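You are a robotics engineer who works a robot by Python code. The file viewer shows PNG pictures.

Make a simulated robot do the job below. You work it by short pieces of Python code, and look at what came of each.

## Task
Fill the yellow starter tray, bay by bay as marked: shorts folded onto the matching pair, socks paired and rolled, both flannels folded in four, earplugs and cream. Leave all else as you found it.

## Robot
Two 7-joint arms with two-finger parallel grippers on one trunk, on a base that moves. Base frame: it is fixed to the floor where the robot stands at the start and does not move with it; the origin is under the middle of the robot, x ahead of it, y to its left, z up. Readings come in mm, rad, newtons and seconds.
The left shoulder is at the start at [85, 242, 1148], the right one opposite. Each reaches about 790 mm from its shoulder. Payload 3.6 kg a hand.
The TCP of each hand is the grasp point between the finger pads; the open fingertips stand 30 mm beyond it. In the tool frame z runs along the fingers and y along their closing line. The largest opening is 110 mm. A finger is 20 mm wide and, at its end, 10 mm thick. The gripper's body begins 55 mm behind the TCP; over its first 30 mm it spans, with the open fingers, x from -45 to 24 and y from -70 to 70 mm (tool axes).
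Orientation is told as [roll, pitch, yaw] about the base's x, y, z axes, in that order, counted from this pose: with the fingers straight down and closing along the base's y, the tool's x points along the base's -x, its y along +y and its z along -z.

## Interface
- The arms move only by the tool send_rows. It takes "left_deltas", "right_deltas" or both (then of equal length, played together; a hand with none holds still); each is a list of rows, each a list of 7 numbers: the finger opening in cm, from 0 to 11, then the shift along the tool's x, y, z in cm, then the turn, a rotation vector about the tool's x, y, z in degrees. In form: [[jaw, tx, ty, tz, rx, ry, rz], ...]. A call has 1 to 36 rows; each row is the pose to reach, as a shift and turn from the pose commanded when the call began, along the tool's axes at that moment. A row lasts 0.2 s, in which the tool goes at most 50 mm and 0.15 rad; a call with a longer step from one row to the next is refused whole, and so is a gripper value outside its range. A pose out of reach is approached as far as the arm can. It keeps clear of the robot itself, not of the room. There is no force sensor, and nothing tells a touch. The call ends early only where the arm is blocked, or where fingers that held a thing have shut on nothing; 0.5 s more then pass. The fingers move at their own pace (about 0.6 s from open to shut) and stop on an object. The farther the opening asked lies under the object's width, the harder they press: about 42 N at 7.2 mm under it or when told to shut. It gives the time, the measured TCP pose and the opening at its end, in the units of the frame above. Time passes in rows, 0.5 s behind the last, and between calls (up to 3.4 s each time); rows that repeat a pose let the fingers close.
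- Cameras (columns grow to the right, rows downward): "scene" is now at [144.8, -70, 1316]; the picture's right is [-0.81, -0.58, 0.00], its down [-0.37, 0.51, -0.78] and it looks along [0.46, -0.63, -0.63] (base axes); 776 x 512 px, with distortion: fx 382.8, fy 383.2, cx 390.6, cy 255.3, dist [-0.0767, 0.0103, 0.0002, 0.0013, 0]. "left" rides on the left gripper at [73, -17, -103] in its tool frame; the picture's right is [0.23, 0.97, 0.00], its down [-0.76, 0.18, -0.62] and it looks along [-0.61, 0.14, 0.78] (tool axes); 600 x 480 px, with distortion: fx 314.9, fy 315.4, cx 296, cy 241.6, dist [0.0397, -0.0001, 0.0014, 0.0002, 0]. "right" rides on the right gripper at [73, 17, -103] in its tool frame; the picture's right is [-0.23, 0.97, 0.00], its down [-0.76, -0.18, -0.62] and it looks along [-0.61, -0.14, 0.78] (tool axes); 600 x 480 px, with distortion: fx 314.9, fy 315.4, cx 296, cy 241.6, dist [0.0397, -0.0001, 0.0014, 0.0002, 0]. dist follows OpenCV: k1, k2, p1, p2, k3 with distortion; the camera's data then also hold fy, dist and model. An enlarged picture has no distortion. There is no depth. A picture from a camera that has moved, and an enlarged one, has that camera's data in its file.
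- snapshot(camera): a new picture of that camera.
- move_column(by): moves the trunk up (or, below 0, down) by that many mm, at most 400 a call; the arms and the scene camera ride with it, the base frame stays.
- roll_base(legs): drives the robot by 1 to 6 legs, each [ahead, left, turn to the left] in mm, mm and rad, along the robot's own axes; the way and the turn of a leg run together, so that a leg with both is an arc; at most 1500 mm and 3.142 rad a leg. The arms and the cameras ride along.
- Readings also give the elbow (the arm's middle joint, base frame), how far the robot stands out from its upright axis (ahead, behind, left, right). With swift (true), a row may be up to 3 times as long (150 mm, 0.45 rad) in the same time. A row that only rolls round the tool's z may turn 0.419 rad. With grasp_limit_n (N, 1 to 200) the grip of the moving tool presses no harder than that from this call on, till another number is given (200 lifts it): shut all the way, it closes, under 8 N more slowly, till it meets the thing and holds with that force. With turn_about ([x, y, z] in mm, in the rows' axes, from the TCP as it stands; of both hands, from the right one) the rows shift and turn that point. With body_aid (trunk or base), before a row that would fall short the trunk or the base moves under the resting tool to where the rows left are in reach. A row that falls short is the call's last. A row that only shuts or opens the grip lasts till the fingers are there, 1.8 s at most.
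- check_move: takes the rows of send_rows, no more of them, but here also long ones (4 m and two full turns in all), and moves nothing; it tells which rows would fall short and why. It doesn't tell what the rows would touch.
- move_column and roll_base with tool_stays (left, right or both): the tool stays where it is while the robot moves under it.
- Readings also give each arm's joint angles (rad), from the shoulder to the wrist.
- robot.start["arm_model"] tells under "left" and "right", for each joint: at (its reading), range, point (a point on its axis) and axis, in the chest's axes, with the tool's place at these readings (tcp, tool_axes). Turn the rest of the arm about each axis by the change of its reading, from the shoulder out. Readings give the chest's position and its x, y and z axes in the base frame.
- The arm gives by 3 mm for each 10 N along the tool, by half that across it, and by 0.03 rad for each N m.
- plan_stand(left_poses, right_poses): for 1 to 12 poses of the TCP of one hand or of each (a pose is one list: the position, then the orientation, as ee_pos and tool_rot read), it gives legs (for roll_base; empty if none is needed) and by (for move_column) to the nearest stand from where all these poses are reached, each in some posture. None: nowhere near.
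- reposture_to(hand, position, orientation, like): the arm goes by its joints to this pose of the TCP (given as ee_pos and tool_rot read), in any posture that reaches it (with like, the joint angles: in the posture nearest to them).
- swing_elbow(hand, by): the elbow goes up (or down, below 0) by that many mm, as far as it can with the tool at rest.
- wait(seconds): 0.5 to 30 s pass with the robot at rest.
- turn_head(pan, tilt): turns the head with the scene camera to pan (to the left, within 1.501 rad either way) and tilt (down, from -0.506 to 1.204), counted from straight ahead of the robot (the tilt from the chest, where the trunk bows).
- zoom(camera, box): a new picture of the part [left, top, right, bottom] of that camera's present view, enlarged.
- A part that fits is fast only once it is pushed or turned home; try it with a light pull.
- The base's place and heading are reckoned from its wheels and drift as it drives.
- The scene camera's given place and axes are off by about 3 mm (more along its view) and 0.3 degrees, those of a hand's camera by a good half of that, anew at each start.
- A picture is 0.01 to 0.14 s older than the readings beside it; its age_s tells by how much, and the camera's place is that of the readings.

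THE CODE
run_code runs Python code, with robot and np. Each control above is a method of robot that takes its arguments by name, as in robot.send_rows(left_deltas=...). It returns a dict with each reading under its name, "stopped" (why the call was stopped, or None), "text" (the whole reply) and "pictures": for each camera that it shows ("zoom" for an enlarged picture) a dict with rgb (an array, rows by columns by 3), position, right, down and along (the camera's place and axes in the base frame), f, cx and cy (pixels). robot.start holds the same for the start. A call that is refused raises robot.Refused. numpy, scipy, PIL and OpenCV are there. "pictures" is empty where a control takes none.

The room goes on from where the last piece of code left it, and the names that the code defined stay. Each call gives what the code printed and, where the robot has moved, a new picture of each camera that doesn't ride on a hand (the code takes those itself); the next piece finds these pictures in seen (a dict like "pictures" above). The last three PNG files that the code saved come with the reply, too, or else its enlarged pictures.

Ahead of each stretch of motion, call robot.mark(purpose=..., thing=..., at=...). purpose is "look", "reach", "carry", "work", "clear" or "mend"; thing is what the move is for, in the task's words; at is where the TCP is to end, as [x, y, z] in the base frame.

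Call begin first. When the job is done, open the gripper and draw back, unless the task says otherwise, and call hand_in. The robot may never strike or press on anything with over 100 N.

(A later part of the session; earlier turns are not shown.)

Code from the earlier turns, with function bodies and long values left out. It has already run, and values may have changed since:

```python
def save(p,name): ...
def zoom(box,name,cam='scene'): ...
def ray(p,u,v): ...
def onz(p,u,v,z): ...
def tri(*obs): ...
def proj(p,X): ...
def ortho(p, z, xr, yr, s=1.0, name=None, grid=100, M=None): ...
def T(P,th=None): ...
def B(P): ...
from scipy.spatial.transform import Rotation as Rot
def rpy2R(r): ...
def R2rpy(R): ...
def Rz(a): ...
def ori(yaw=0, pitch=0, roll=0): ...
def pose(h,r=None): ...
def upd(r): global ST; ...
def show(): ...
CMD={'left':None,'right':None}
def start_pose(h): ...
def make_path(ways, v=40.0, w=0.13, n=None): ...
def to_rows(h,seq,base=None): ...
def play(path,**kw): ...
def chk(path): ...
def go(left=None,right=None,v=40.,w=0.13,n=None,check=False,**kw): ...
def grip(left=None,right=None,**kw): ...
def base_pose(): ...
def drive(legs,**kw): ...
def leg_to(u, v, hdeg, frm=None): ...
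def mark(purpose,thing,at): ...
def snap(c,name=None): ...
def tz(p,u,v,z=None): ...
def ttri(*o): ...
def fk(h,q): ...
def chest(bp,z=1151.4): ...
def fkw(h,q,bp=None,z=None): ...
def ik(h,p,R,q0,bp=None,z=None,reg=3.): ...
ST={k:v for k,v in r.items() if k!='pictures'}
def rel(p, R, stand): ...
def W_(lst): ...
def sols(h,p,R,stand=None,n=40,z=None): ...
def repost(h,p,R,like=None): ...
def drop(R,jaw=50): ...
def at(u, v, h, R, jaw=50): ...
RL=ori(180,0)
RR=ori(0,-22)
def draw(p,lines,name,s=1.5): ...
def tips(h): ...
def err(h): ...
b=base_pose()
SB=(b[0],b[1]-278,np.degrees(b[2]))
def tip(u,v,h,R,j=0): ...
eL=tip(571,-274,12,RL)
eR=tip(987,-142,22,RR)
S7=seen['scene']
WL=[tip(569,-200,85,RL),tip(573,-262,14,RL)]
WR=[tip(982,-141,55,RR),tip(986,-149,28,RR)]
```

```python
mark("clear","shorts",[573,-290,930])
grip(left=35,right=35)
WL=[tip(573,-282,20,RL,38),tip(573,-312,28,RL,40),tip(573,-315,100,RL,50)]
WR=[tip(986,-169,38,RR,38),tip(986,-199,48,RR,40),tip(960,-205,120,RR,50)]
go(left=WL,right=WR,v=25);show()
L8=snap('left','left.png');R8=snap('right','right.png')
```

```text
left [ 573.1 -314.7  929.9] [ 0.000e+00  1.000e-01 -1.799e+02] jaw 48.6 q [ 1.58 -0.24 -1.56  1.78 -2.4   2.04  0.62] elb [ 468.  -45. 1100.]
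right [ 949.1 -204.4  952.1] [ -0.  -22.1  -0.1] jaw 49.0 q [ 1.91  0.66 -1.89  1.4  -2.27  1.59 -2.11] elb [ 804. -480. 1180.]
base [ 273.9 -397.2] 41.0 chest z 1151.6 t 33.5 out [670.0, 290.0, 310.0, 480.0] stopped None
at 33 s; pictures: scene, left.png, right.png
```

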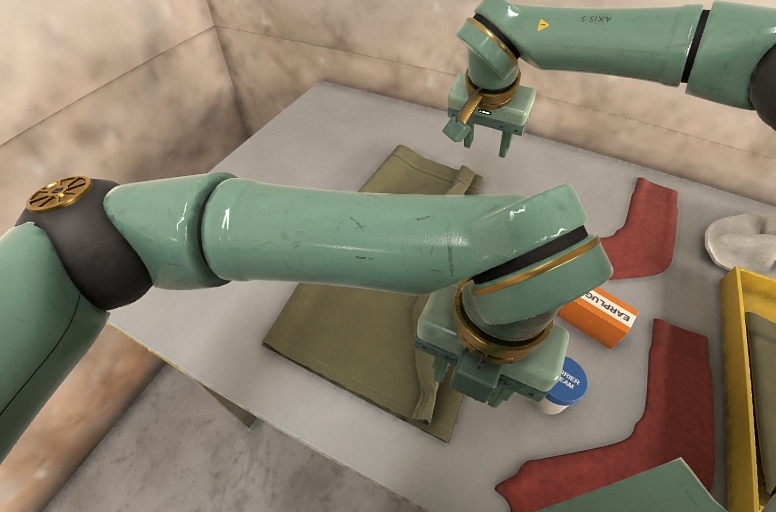

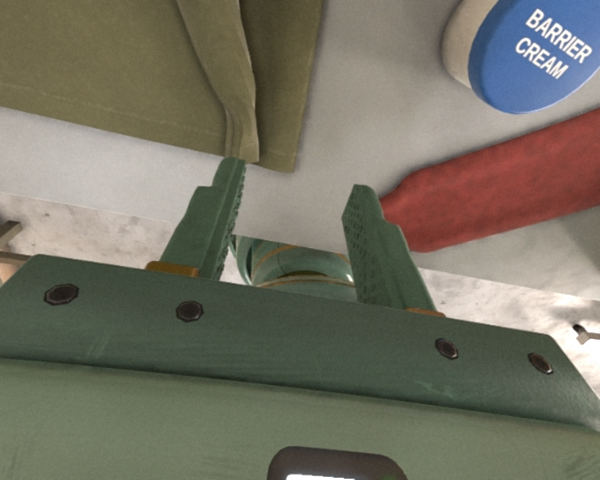

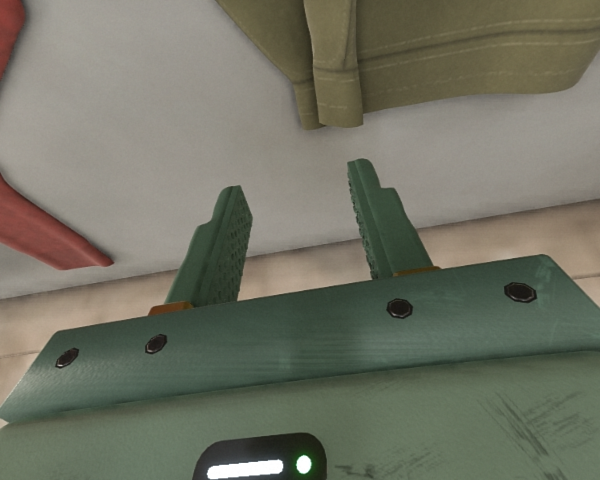

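```python
SC=(290,-150,0)
WL=[rel([690,70,960],ori(90),SC)+(60,)];WR=[rel([690,-400,960],ori(-90),SC)+(60,)]
go(left=WL,right=WR,check=True)
for h,p,R in [('left',[745,-30,830],ori(90)),('left',[745,-30,830],ori(-90)),('right',[745,-255,830],ori(-90)),('right',[745,-255,830],ori(90))]:
    q,e=ik(h,np.array(p),R,np.array(ST[h+'_joint angles']),(290,-150,0));print(h,q.round(2),e)
```

```text
11 rows: every row is in reach
left [ 1.6   0.56 -1.8   1.85 -2.25  1.56 -0.69] 0.10201435632424659
left [ 1.11  0.52 -1.19  1.85 -2.84  2.16  2.  ] 0.10640272491347093
right [ 1.47  0.53 -1.63  1.83 -2.4   1.73 -0.78] 0.10491389236898571
right [ 2.16  0.15 -2.55  2.   -1.96  0.69 -2.98] 40.205409513830396
at 33 s; pictures: scene
```

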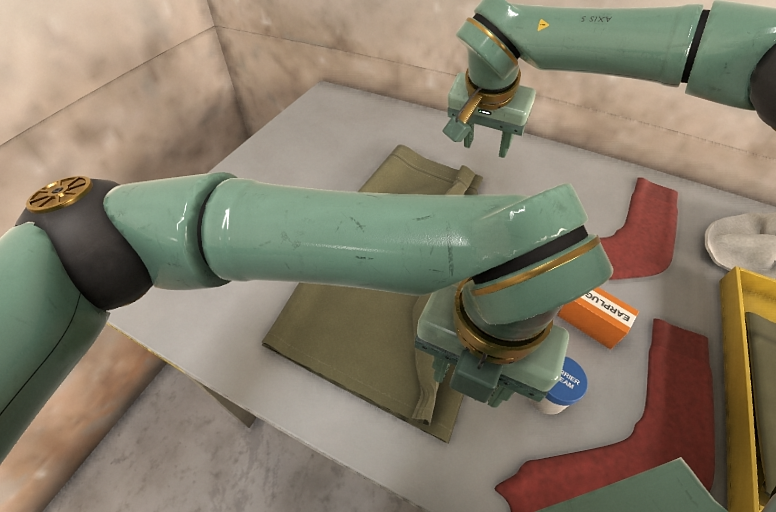

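```python
mark("reach","shorts, middle of the folded pair",[690,70,960])
go(left=WL,right=WR)
drive([leg_to(*SC)])
upd(robot.turn_head(pan=0,tilt=0.85));show()
S9=snap('scene')
ortho(S9,806,(420,1100),(-500,150),1.3,'o.png',M=B,grid=50);
```

```text
left [684.5  79.8 960. ] [ 0.1  0.  91.2] jaw 60.5 q [ 1.85  0.98 -1.68  2.24 -2.12  1.84 -0.89] elb [ 563.  342. 1165.]
right [ 694.5 -389.7  960.2] [  0.1  -0.2 -88.6] jaw 57.7 q [ 1.85  1.07 -1.67  2.24 -2.14  1.85 -1.  ] elb [ 557. -645. 1162.]
base [ 285.5 -149.1] 1.1 chest z 1151.8 t 39.9 out [460.0, 290.0, 550.0, 560.0] stopped None
at 40 s; pictures: scene, o.png
```

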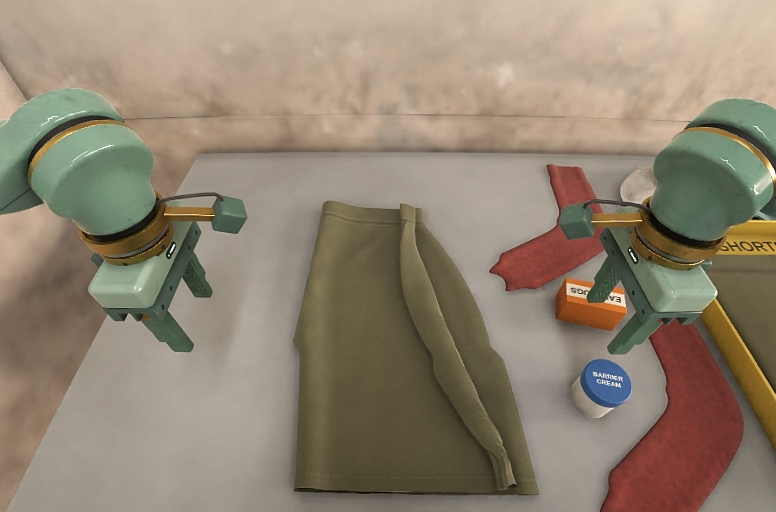

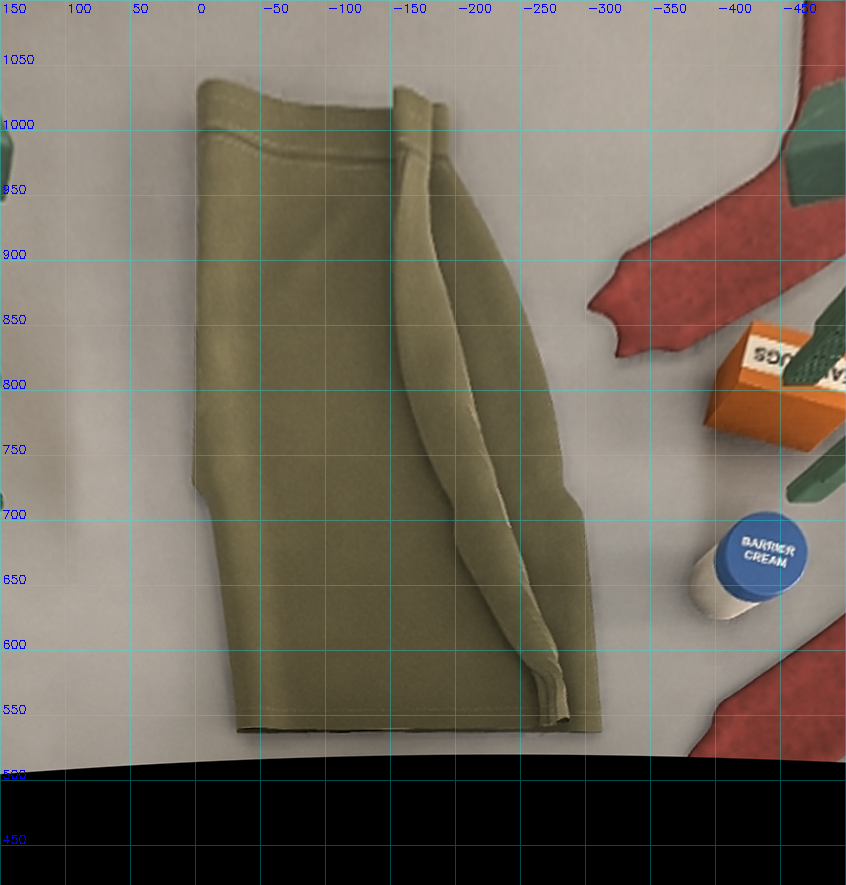

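```python
zc=zoom([370,190,560,340],'z1.png');zd=zoom([400,340,570,505],'z2.png')
print(ttri((S9,515,487),(L8,259,161)),ttri((S9,538,494),(L8,294,172)))
print(ttri((S9,400,204),(R8,363,125)))
```

```text
(array([ 543. , -290. ,  806.5]), [4.0, 4.0]) (array([ 536.9, -318.2,  799.5]), [4.2, 4.2])
(array([1053.4, -151.9,  788.5]), [2.3, 2.3])
at 40 s; pictures: z1.png, z2.png
```

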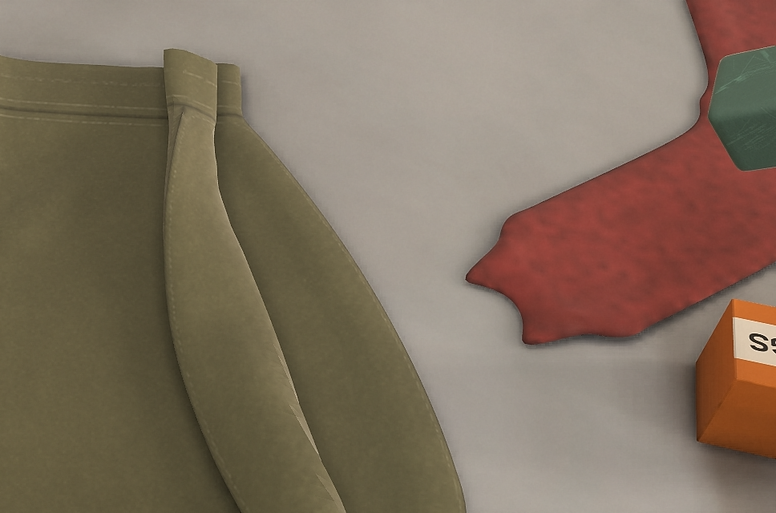

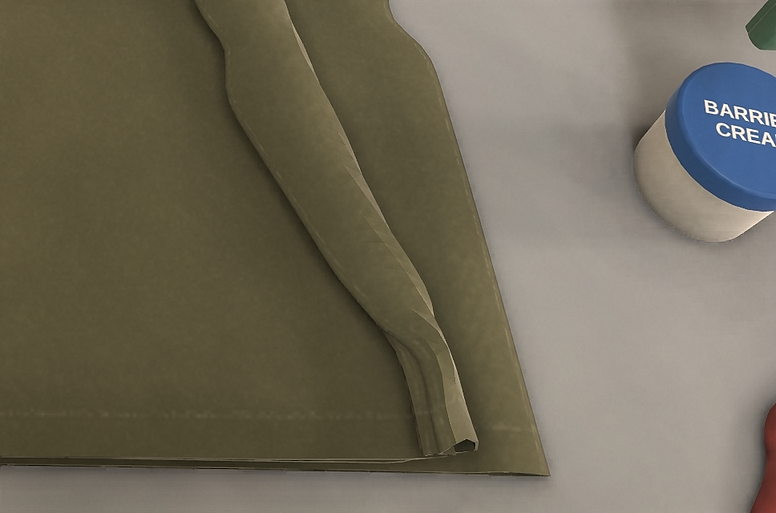

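```python
RL=ori(90,25);RRs=ori(-72,25)
print(RL@[0,0,1],RRs@[0,0,1])
WL=[at(745,-20,70,RL,60),at(745,-32,6,RL,60)]
WR=[at(752,-175,80,RRs,105),at(752,-148,10,RRs,105)]
go(left=WL,right=WR,check=True)
mark("work","shorts, smooth the turned edge",WR[-1][0])
go(left=WL,right=WR,v=35);show();print(err('left'),err('right'))
L8=snap('left','left.png');R8=snap('right','right.png')
```

```text
[-5.55111512e-17 -4.22618262e-01 -9.06307787e-01] [-0.13059623  0.40193385 -0.90630779]
9 rows: every row is in reach
left [745.9 -19.4 836.9] [-0.1 24.9 90. ] jaw 57.7 q [ 1.38  0.79 -1.54  1.88 -2.01  1.23 -0.9 ] elb [ 591.  300. 1061.]
right [ 755.9 -159.9  844.3] [  0.4  25.  -71.7] jaw 103.9 q [ 1.41  0.46 -1.54  1.66 -1.98  1.35 -1.12] elb [ 656. -496. 1052.]
base [ 285.5 -149.1] 1.1 chest z 1151.7 t 43.3 out [540.0, 290.0, 510.0, 420.0] stopped None
[ 0.9 -0.  -0.5] [0.  0.1 2.9]
at 43 s; pictures: scene, left.png, right.png
```

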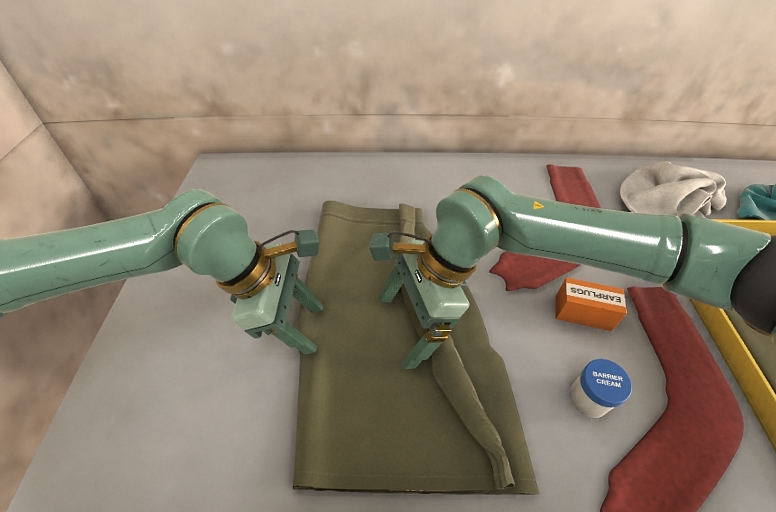

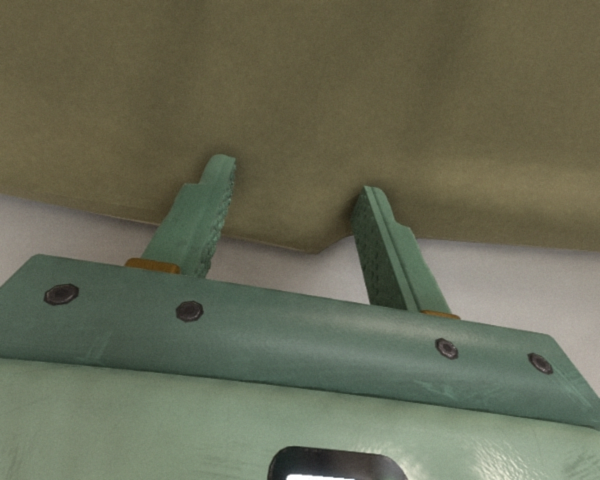

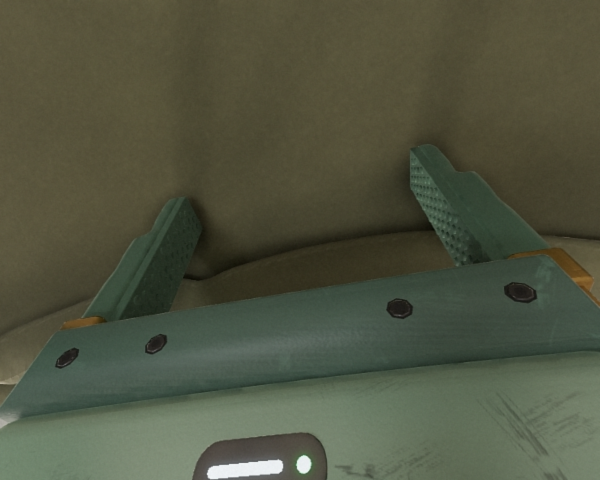

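```python
go(left=[at(745,-32,0,RL,60)],right=[at(752,-148,13.5,RRs,105)],n=1);print(err('left'),err('right'))
WR=[at(765,-190,14,ori(-72,12),105),at(790,-275,14,ori(-72,3),105),at(795,-290,45,ori(-72,0),105)]
go(right=WR,v=22);show();print(err('left'),err('right'))
R8=snap('right','right.png')
```

```text
[ 1.5 -0.1  3.7] [-0.   0.2  0.4]
left [746.9 -19.6 835.2] [-0.4 25.2 89.8] jaw 57.4 q [ 1.37  0.79 -1.54  1.87 -2.01  1.22 -0.9 ] elb [ 590.  300. 1059.]
right [ 795.3 -290.5  874.7] [  0.    0.2 -72.2] jaw 103.9 q [ 1.7   0.6  -1.77  1.72 -2.12  1.61 -1.21] elb [ 654. -535. 1129.]
base [ 285.5 -149.1] 1.1 chest z 1151.7 t 47.7 out [570.0, 290.0, 510.0, 460.0] stopped None
[ 1.9 -0.3  3.8] [ 0.3 -0.5 -0.3]
at 48 s; pictures: scene, right.png
```

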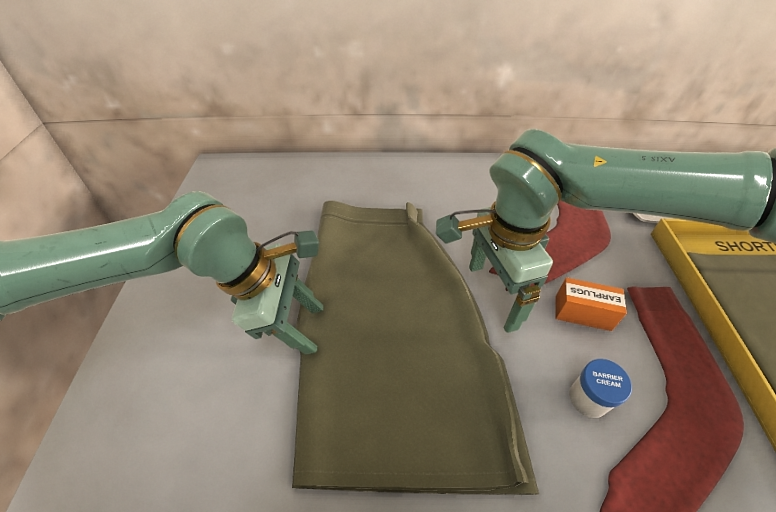

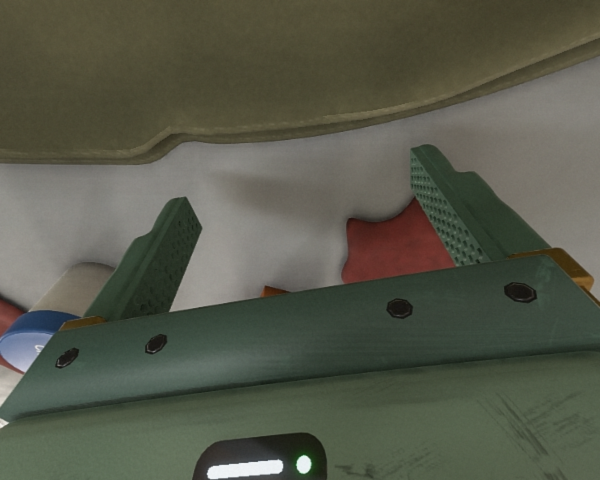

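```python
RR=ori(-90,10)
mark("reach","shorts, middle line",at(745,-250,9,RR,60)[0])
go(right=[at(760,-262,45,ori(-84,6),70),at(745,-250,8,RR,60)],v=25);print(err('left'),err('right'))
grip(left=0,right=0);show();print(err('left'),err('right'))
L8=snap('left','left.png');R8=snap('right','right.png')
```

```text
[ 1.7 -0.4  3.8] [ 1.1 -0.3  4.2]
left [746.1 -19.6 835.7] [-0.4 25.4 89.6] jaw 8.0 q [ 1.37  0.79 -1.54  1.87 -2.01  1.22 -0.9 ] elb [ 590.  300. 1059.]
right [ 745.9 -254.5  843.7] [  0.4  10.2 -90. ] jaw 8.0 q [ 1.51  0.66 -1.66  1.89 -2.2   1.47 -0.73] elb [ 637. -552. 1083.]
base [ 285.5 -149.1] 1.1 chest z 1152.0 t 51.2 out [520.0, 290.0, 510.0, 470.0] stopped None
[ 1.1 -0.3  4.3] [0.9 0.7 4.4]
at 51 s; pictures: scene, left.png, right.png
```

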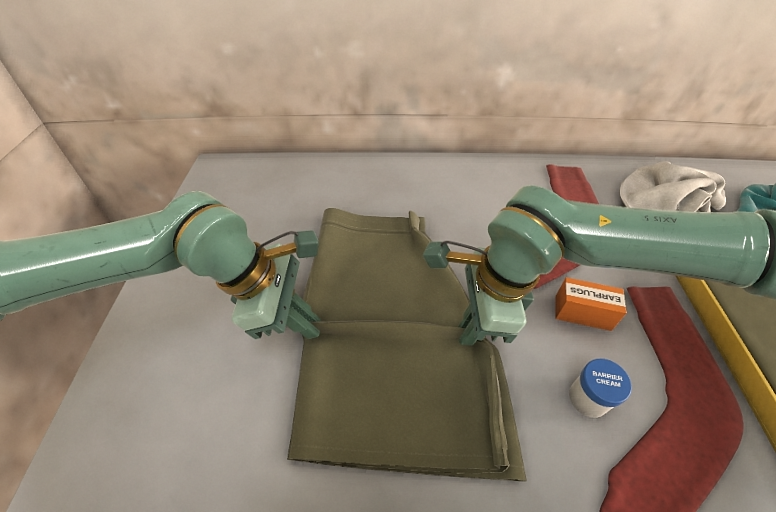

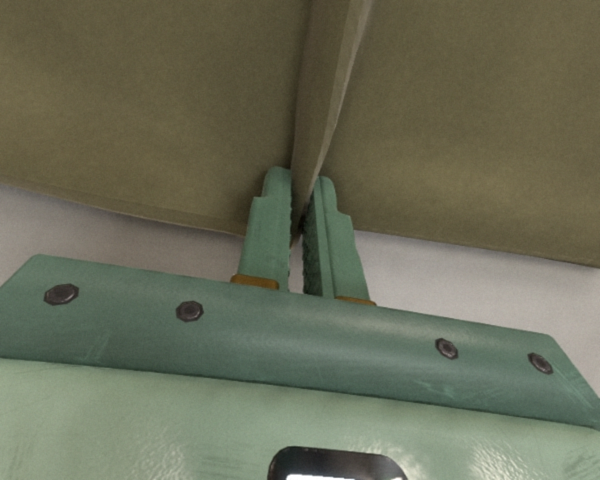

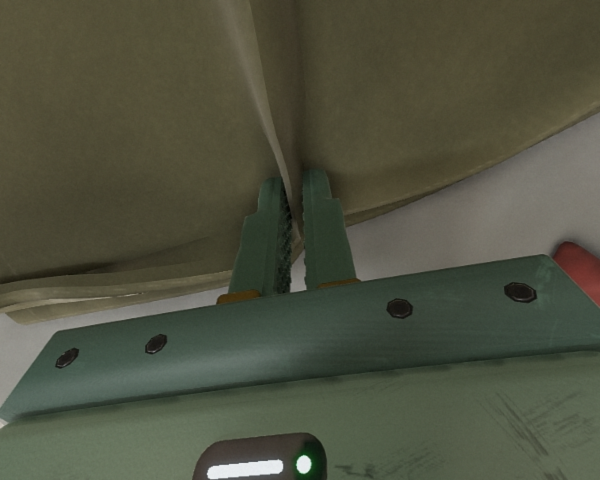

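```python
mark("carry","shorts",[745,-20,1165])
pl,Rl=CMD['left'];pr,Rr=CMD['right']
go(left=[(pl+[0,0,135],Rl,0)],right=[(pr+[0,0,135],Rr,0)],v=25);show()
S10=snap('scene','a.png')
def column(by,**kw):
    r=upd(robot.move_column(by=by,**kw)); CMD['left']=CMD['right']=None
    if r['stopped']: print('STOPPED',r['stopped'])
    return r
if ST['left_gripper_width']>6.5 and ST['right_gripper_width']>6.5:
    column(200);show()
    L8=snap('left','left.png');R8=snap('right','right.png')
```

```text
left [745.7 -19.3 966.4] [ 0.1 25.  89.8] jaw 8.0 q [ 1.61  0.83 -1.43  1.98 -1.88  1.48 -0.9 ] elb [ 597.  309. 1121.]
right [ 746.1 -255.1  974.8] [  0.1   9.9 -89.8] jaw 8.0 q [ 1.78  0.68 -1.55  1.97 -2.02  1.71 -0.79] elb [ 642. -558. 1155.]
base [ 285.5 -149.1] 1.1 chest z 1151.8 t 53.3 out [520.0, 290.0, 520.0, 480.0] stopped None
left [ 746.7  -19.3 1165.5] [-0.3 25.  90.1] jaw 8.0 q [ 1.48  0.74 -1.44  1.77 -1.86  1.5  -1.03] elb [ 564.  288. 1322.]
right [ 746.9 -255.3 1173.3] [ -0.1  10.1 -90. ] jaw 8.0 q [ 1.68  0.61 -1.64  1.75 -1.94  1.65 -0.92] elb [ 602. -541. 1369.]
base [ 285.6 -149. ] 1.1 chest z 1351.5 t 56.4 out [520.0, 290.0, 500.0, 460.0] stopped None
at 58 s; pictures: scene, a.png, left.png, right.png
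```

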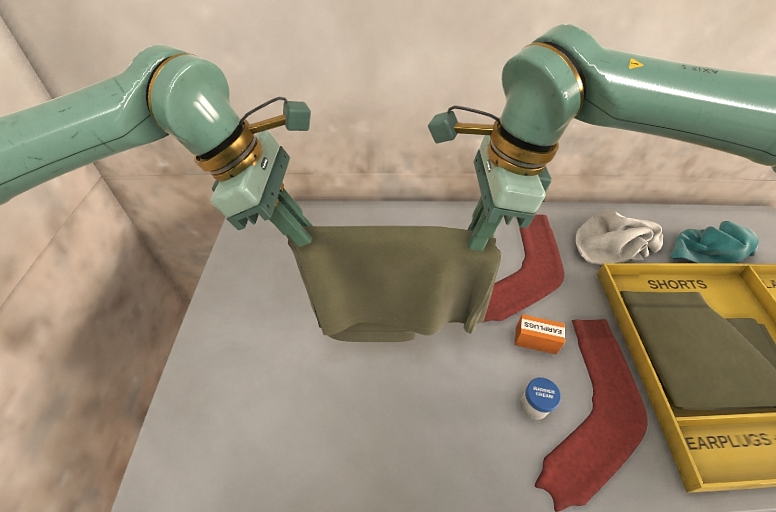

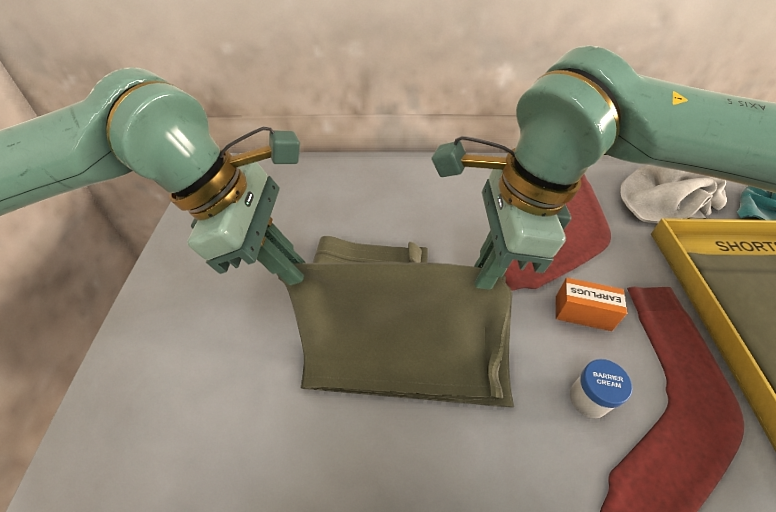

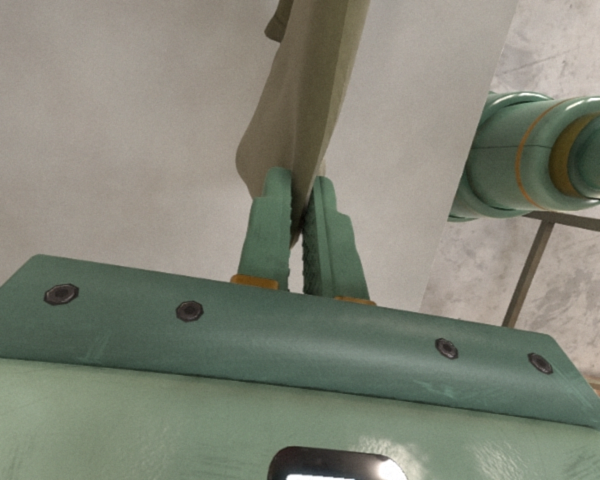

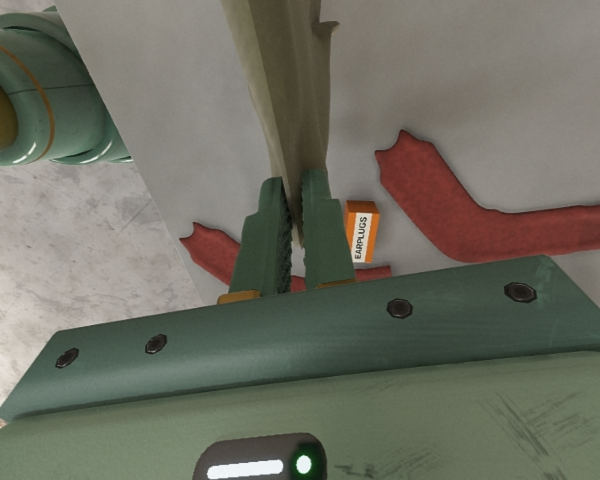

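```python
S11=seen['scene']
print(tz(S11,622,291,812),tz(S11,699,292,812),tz(S11,674,409,812))
mark("carry","shorts",[745,-680,1165])
drive([leg_to(286,-812,0)]);
upd(robot.turn_head(pan=0,tilt=1.0));show()
S12=snap('scene')
ortho(S12,812,(430,1230),(-1300,-500),1.15,'o.png',M=B,grid=50);
L8=snap('left','left.png');R8=snap('right','right.png')
```

```text
[ 905.8 -664.7  812. ] [ 904.1 -852.8  812. ] [ 635.9 -665.8  812. ]
left [ 744.3 -691.8 1165.7] [-0.4 25.  89. ] jaw 8.0 q [ 1.48  0.74 -1.44  1.77 -1.86  1.5  -1.03] elb [ 570. -382. 1322.]
right [ 739.9 -927.8 1174.2] [ -0.1  10.1 -91.2] jaw 8.0 q [ 1.69  0.61 -1.64  1.75 -1.94  1.65 -0.92] elb [  589. -1209.  1369.]
base [ 285.3 -809. ] -0.2 chest z 1351.6 t 63.8 out [520.0, 290.0, 500.0, 460.0] stopped None
at 64 s; pictures: scene, o.png, left.png, right.png
```

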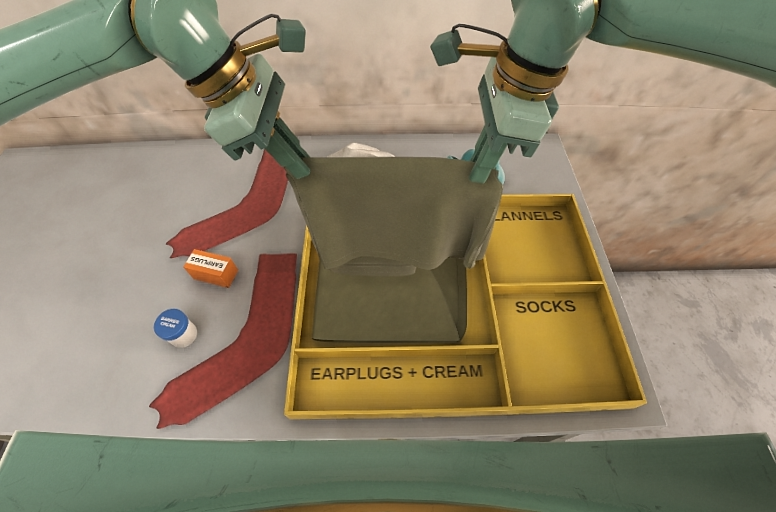

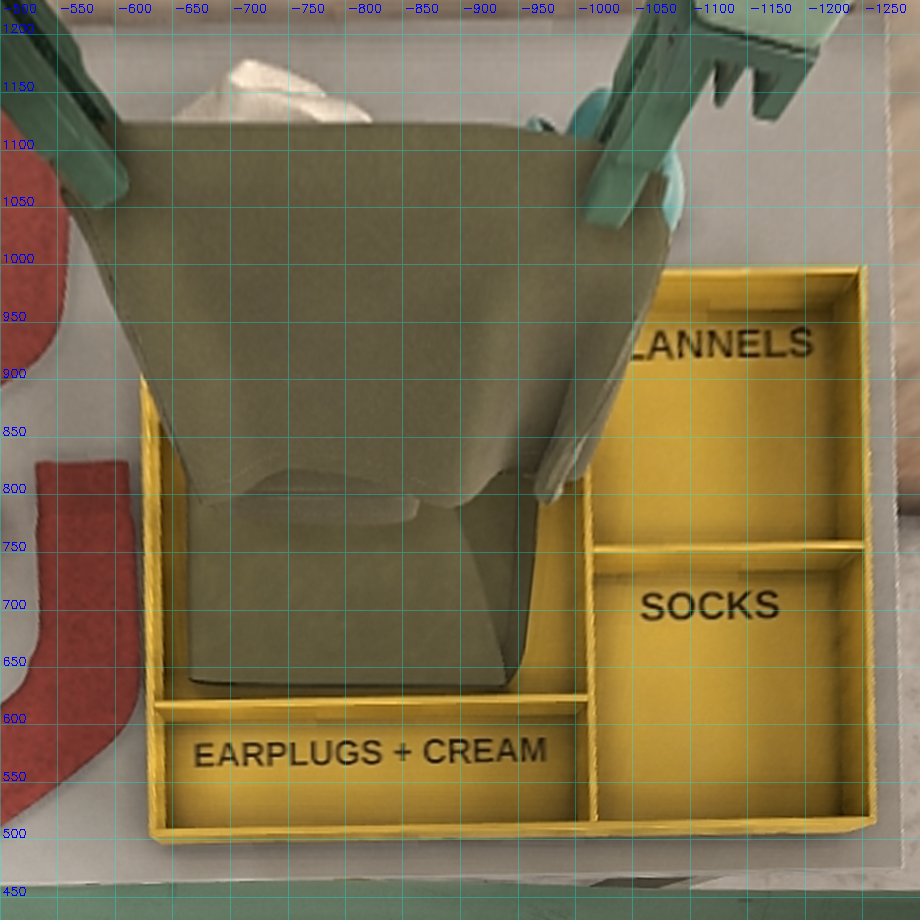

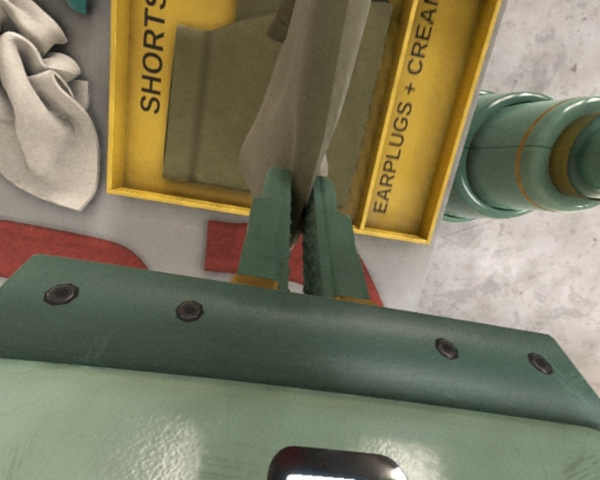

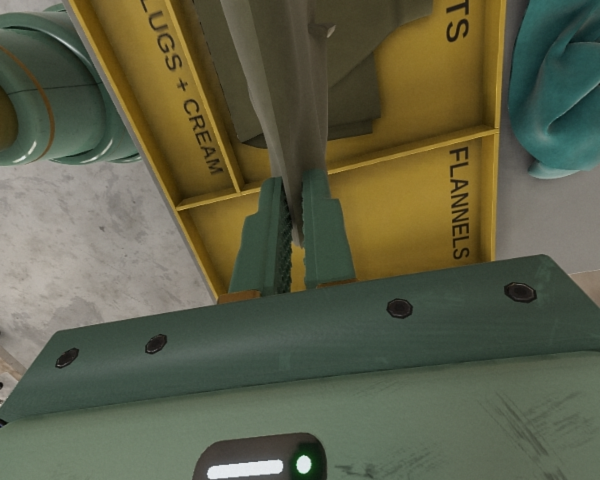

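```python
print('near left',ttri((S12,285,411),(L8,430,243)))
print('near mid',ttri((S12,511,407),(R8,175,208)))
print('div mid',ttri((S12,500,347),(R8,239,195)))
print('div left',ttri((S12,294,350),(L8,361,231)))
print('pair near right',ttri((S12,461,343),(R8,244,146)))
print('pair waist left',tz(L8,163,178,815),tz(L8,176,27,815))
for uv in [(285,411),(646,401),(572,195),(604,283),(491,285),(511,407),(500,347),(294,350)]: print(uv,tz(S12,*uv,845))
def handpts(p,R,jaw=10,h='left'):
    s=-1 if h=='left' else 1
    pts=[[x,y,30] for x in(-10,10) for y in(-jaw/2-10,jaw/2+10)]+[[x,y,z] for x in(-45,24) for y in(-70,0,70) for z in(-55,-85)]+[[73+dx,s*17+dy,-103+dz] for dx in(-25,25) for dy in(-25,25) for dz in(-25,25)]
    return np.array(p)+np.array(pts)@R.T
def Ry(a): return Rot.from_euler('y',a,degrees=True).as_matrix()
for pit,tl in [(25,30),(12,35),(5,35)]:
    R=Ry(-tl)@ori(90,pit);p,_,_=at(665,-695,24,R,10)
    H=handpts(p,R);print(pit,tl,H[np.argsort(H[:,2])][4:8].round().tolist())
```

```text
near left (array([ 502.1, -643.4,  850. ]), [2.2, 2.2])
near mid (array([  509.6, -1010.5,   836.7]), [0.5, 0.5])
div mid (array([  614.1, -1011. ,   834.1]), [3.3, 3.3])
div left (array([ 606.9, -642.5,  841. ]), [1.4, 1.4])
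pair near right (array([ 635.9, -949.2,  795.7]), [3.5, 3.5])
pair waist left [ 900.9 -664.8  815. ] [ 900.8 -855.3  815. ]
(285, 411) [ 502.8 -639.8  845. ]
(646, 401) [  510.9 -1239.4   845. ]
(572, 195) [  965.4 -1227.7   845. ]
(604, 283) [  736.6 -1232.    845. ]
(491, 285) [  733.9 -1005.7   845. ]
(511, 407) [  508.  -1007.6   845. ]
(500, 347) [  610.  -1004.4   845. ]
(294, 350) [ 605.5 -642.1  845. ]
25 30 [[575.0, -618.0, 850.0], [562.0, -606.0, 874.0], [561.0, -681.0, 876.0], [636.0, -618.0, 885.0]]
12 35 [[565.0, -633.0, 855.0], [557.0, -701.0, 866.0], [549.0, -627.0, 879.0], [540.0, -695.0, 890.0]]
5 35 [[561.0, -643.0, 859.0], [558.0, -712.0, 864.0], [544.0, -640.0, 884.0], [541.0, -709.0, 889.0]]
at 64 s; pictures: none, as the robot has not moved
```

```python
def tipos(h):
    p,R=start_pose(h);return p+R@[0,0,30]
print(tipos('left'),tipos('right'))
prof=[(860,285,0,25),(900,252,0,25),(850,205,8,22),(762,122,20,18),(692,52,30,15),(666,27,33,14)]
WL=[tip(u,-696,h,Ry(-t)@ori(90,pl)) for u,h,t,pl in prof]
WR=[tip(u-1,-914,h+9,Ry(-t)@ori(-90,10)) for u,h,t,pl in prof]
t=go(left=WL,right=WR,v=25,check=True)
if 'every row' in t:
    mark("carry","shorts onto the matching pair",WL[-1][0])
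    go(left=WL,right=WR,v=24);show();print(err('left'),err('right'))
    S13=snap('scene');ortho(S13,822,(430,1230),(-1300,-500),1.15,'o.png',M=B,grid=50);
    L8=snap('left','left.png');R8=snap('right','right.png')
```

```text
[ 744.3276727  -704.50761737 1138.51990368] [ 739.90250443 -922.56448063 1144.66350092]
22 rows: left hand would fall short: row 19, 20, 21, 22 (row 19: joint 5 at its end (1 is at the shoulder); short by 23.0 mm and 0.035 rad; another posture of the arm reaches the last pose; with body_aid the robot looks for a place from which the rows are in reach)
right hand would fall short: row 19, 20, 21, 22 (row 19: joint 5 at its end (1 is at the shoulder); short by 23.0 mm and 0.035 rad; another posture of the arm reaches the last pose; with body_aid the robot looks for a place from which the rows are in reach)
at 64 s; pictures: scene
```

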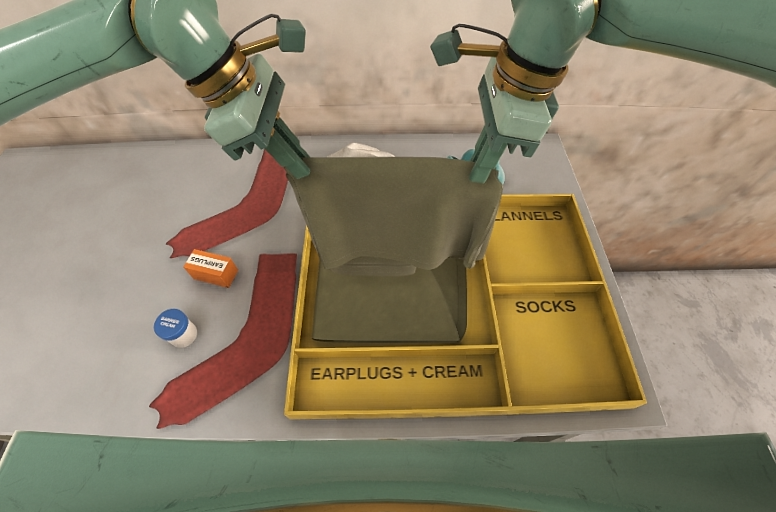

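```python
def mk(tm,dz=0,du=0):
    prof=[(860,285,0,25),(900,252,0,25),(850,205,.25,22),(762,122,.6,18),(692,52,.9,15),(666,27,1,14)]
    WL=[tip(u+du,-696,h+dz*(i>1),Ry(-t*tm)@ori(90,pl)) for i,(u,h,t,pl) in enumerate(prof)]
    WR=[tip(u-1+du,-914,h+9+dz*(i>1),Ry(-t*tm)@ori(-90,10)) for i,(u,h,t,pl) in enumerate(prof)]
    return WL,WR
for tm in [15,22,28]:
    WL,WR=mk(tm);print(tm);go(left=WL,right=WR,v=25,check=True)
WL,WR=mk(33)
for z in [1351,1250,1150]:
    print(z)
    S=[s for s in sols('left',*WL[-1][:2],n=30,z=z) if s[0][5]>0]
    for s in S[:5]: print(s[0].round(2),s[1].round(),round(s[2],2))
```

```text
15
22 rows: every row is in reach
22
22 rows: left hand would fall short: row 21, 22 (row 21: joint 5 at its end (1 is at the shoulder); short by 17.0 mm and 0.017 rad; another posture of the arm reaches the last pose; with body_aid the robot looks for a place from which the rows are in reach)
right hand would fall short: row 21, 22 (row 21: joint 5 at its end (1 is at the shoulder); short by 17.0 mm and 0.017 rad; another posture of the arm reaches the last pose; with body_aid the robot looks for a place from which the rows are in reach)
28
22 rows: left hand would fall short: row 20, 21, 22 (row 20: joint 5 at its end (1 is at the shoulder); short by 25.0 mm and 0.035 rad; another posture of the arm reaches the last pose; with body_aid the robot looks for a place from which the rows are in reach)
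right hand would fall short: row 20, 21, 22 (row 20: joint 5 at its end (1 is at the shoulder); short by 23.0 mm and 0.035 rad; another posture of the arm reaches the last pose; with body_aid the robot looks for a place from which the rows are in reach)
1351
[ 1.21  0.57 -2.26  1.95  2.69  1.22  0.28] [ 599. -418. 1190.] 0.17
[ 0.58  0.73 -1.46  1.95  2.73  1.14 -0.35] [ 475. -382. 1116.] 0.13
[ 0.07  0.53 -0.81  1.95  2.79  1.1  -0.94] [ 363. -428. 1067.] 0.07
1250
[-0.29 -0.3  -0.13  2.29  2.67  1.53 -2.2 ] [ 264. -663.  969.] 0.1
[ 0.4   0.75 -1.09  2.29  2.78  1.48 -0.79] [ 440. -375. 1008.] 0.08
[ 0.59  0.8  -1.31  2.29  2.79  1.47 -0.62] [ 475. -363. 1032.] 0.07
1150
at 64 s; pictures: scene
```

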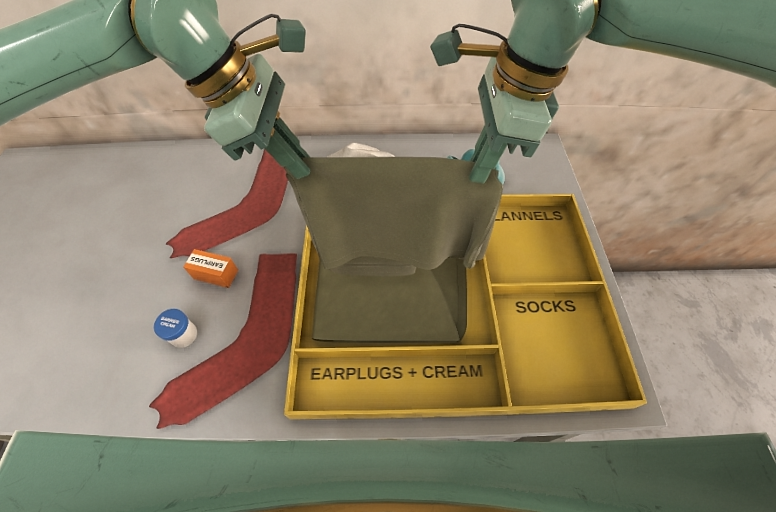

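```python
def mk(tm,pL,pR):
    prof=[(860,285,0),(900,252,0),(850,205,.25),(762,122,.6),(692,52,.9),(666,27,1)]
    WL=[tip(u,-696,h,Ry(-t*tm)@ori(90,25+(pL-25)*t)) for i,(u,h,t) in enumerate(prof)]
    WR=[tip(u-1,-914,h+9,Ry(-t*tm)@ori(-90,10+(pR-10)*t)) for i,(u,h,t) in enumerate(prof)]
    return WL,WR
for c in [(26,22,20),(23,22,20),(20,22,18),(17,20,15),(15,14,10)]:
    WL,WR=mk(*c);print(c);t=go(left=WL,right=WR,v=25,check=True)
    if 'every row' in t: break
for h,W in [('left',WL),('right',WR)]:
    H=handpts(*W[-1][:2],h=h);print(H[np.argsort(H[:,2])][4:7].round().tolist())
if 'every row' in t:
    mark("carry","shorts onto the matching pair",WL[-1][0])
    go(left=WL,right=WR,v=24);show();print(err('left'),err('right'))
    S13=snap('scene');ortho(S13,822,(430,1230),(-1300,-500),1.15,'o.png',M=B,grid=50);
    L8=snap('left','left.png');R8=snap('right','right.png')
```

```text
(26, 22, 20)
22 rows: left hand would fall short: row 21, 22 (row 21: joint 5 at its end (1 is at the shoulder); short by 16.0 mm and 0.017 rad; another posture of the arm reaches the last pose; with body_aid the robot looks for a place from which the rows are in reach)
right hand would fall short: row 20, 21, 22 (row 20: joint 5 at its end (1 is at the shoulder); short by 8.0 mm and 0.017 rad; another posture of the arm reaches the last pose; with body_aid the robot looks for a place from which the rows are in reach)
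(23, 22, 20)
22 rows: left hand would fall short: row 22 (row 22: joint 5 at its end (1 is at the shoulder); short by 9.0 mm and 0.017 rad; another posture of the arm reaches the last pose; with body_aid the robot looks for a place from which the rows are in reach)
right hand would fall short: row 21, 22 (row 21: joint 5 at its end (1 is at the shoulder); short by 14.0 mm and 0.017 rad; another posture of the arm reaches the last pose; with body_aid the robot looks for a place from which the rows are in reach)
(20, 22, 18)
22 rows: right hand would fall short: row 22 (row 22: joint 5 at its end (1 is at the shoulder); short by 9.0 mm and 0.017 rad; another posture of the arm reaches the last pose; with body_aid the robot looks for a place from which the rows are in reach)
(17, 20, 15)
22 rows: every row is in reach
[[580.0, -625.0, 874.0], [647.0, -625.0, 895.0], [573.0, -689.0, 897.0]]
[[577.0, -979.0, 888.0], [572.0, -913.0, 905.0], [644.0, -979.0, 909.0]]
left [ 657.9 -685.8  864.6] [-18.7  19.3  83.7] jaw 8.0 q [ 0.8   0.72 -1.6   1.76 -2.77  0.86 -0.51] elb [ 494. -386. 1166.]
right [ 657.7 -921.3  872.1] [ 18.1  14.6 -85.4] jaw 8.0 q [ 0.96  0.64 -1.8   1.78 -2.84  0.97 -0.33] elb [  528. -1215.  1184.]
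base [ 285.3 -809. ] -0.2 chest z 1351.8 t 68.9 out [410.0, 290.0, 490.0, 470.0] stopped None
[ 0.1 -0.1  4.4] [1.2 0.5 3. ]
at 71 s; pictures: scene, o.png, left.png, right.png
```

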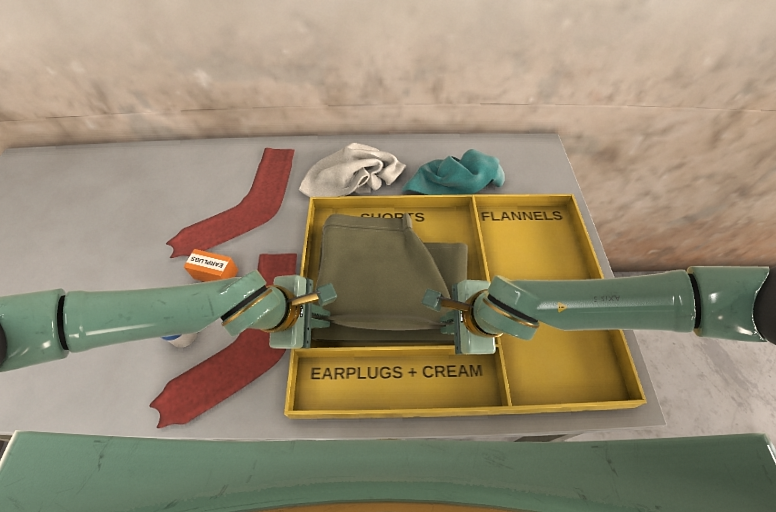

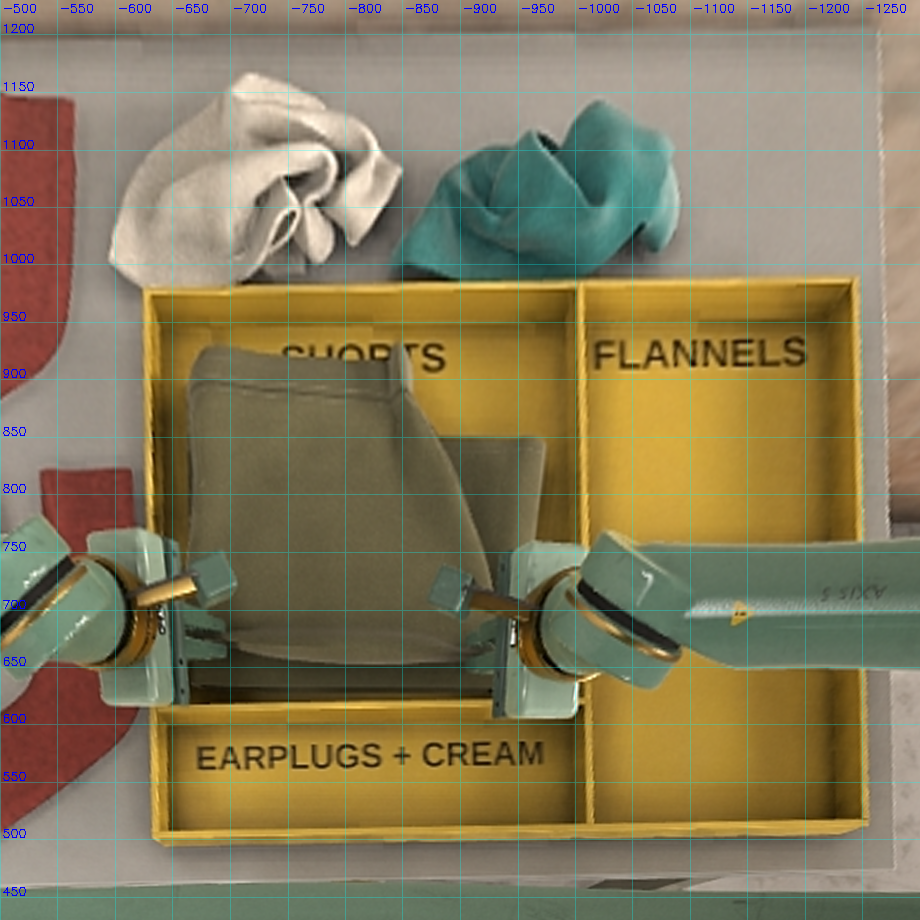

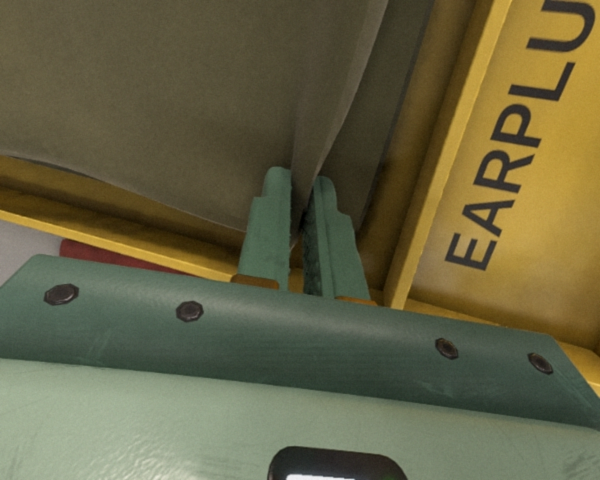

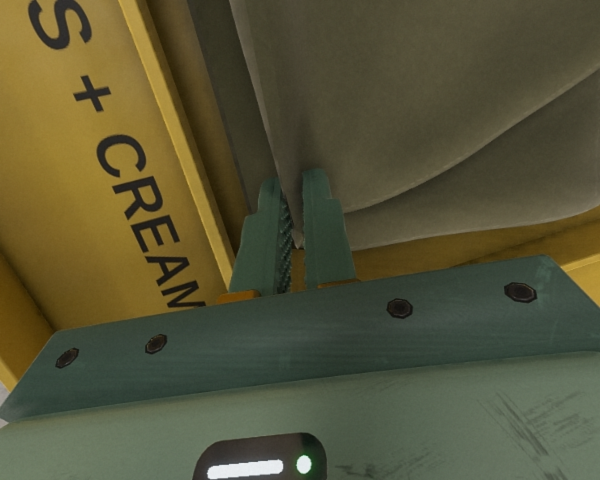

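```python
mark("clear","shorts",[650,-686,990])
pl,Rl=CMD['left'];pr,Rr=CMD['right']
go(left=[(pl+[0,0,9],Rl,0)],right=[(pr+[0,0,8],Rr,0)],n=1)
grip(left=32,right=32)
go(left=[(pl+[-12,3,40],Ry(-12)@ori(90,20),36),([660,-640,1010],ori(90,10),50)],right=[(pr+[-12,-3,40],Ry(-12)@ori(-90,15),36),([660,-985,1010],ori(-90,10),50)],v=35);show()
S13=snap('scene');ortho(S13,828,(430,1230),(-1300,-500),1.15,'o.png',M=B,grid=50);
zoom([280,180,520,370],'z1.png');
```

```text
left [ 659.7 -640.3 1010.7] [-0.1  9.9 89.8] jaw 51.1 q [ 1.22  0.85 -1.62  2.   -2.3   1.44 -0.8 ] elb [ 532. -355. 1263.]
right [ 659.8 -985.2 1010. ] [  0.   10.1 -90. ] jaw 50.8 q [ 1.35  0.84 -1.77  2.   -2.21  1.33 -0.75] elb [  539. -1267.  1286.]
base [ 285.3 -809. ] -0.2 chest z 1351.5 t 75.0 out [430.0, 290.0, 520.0, 520.0] stopped None
at 75 s; pictures: scene, o.png, z1.png
```

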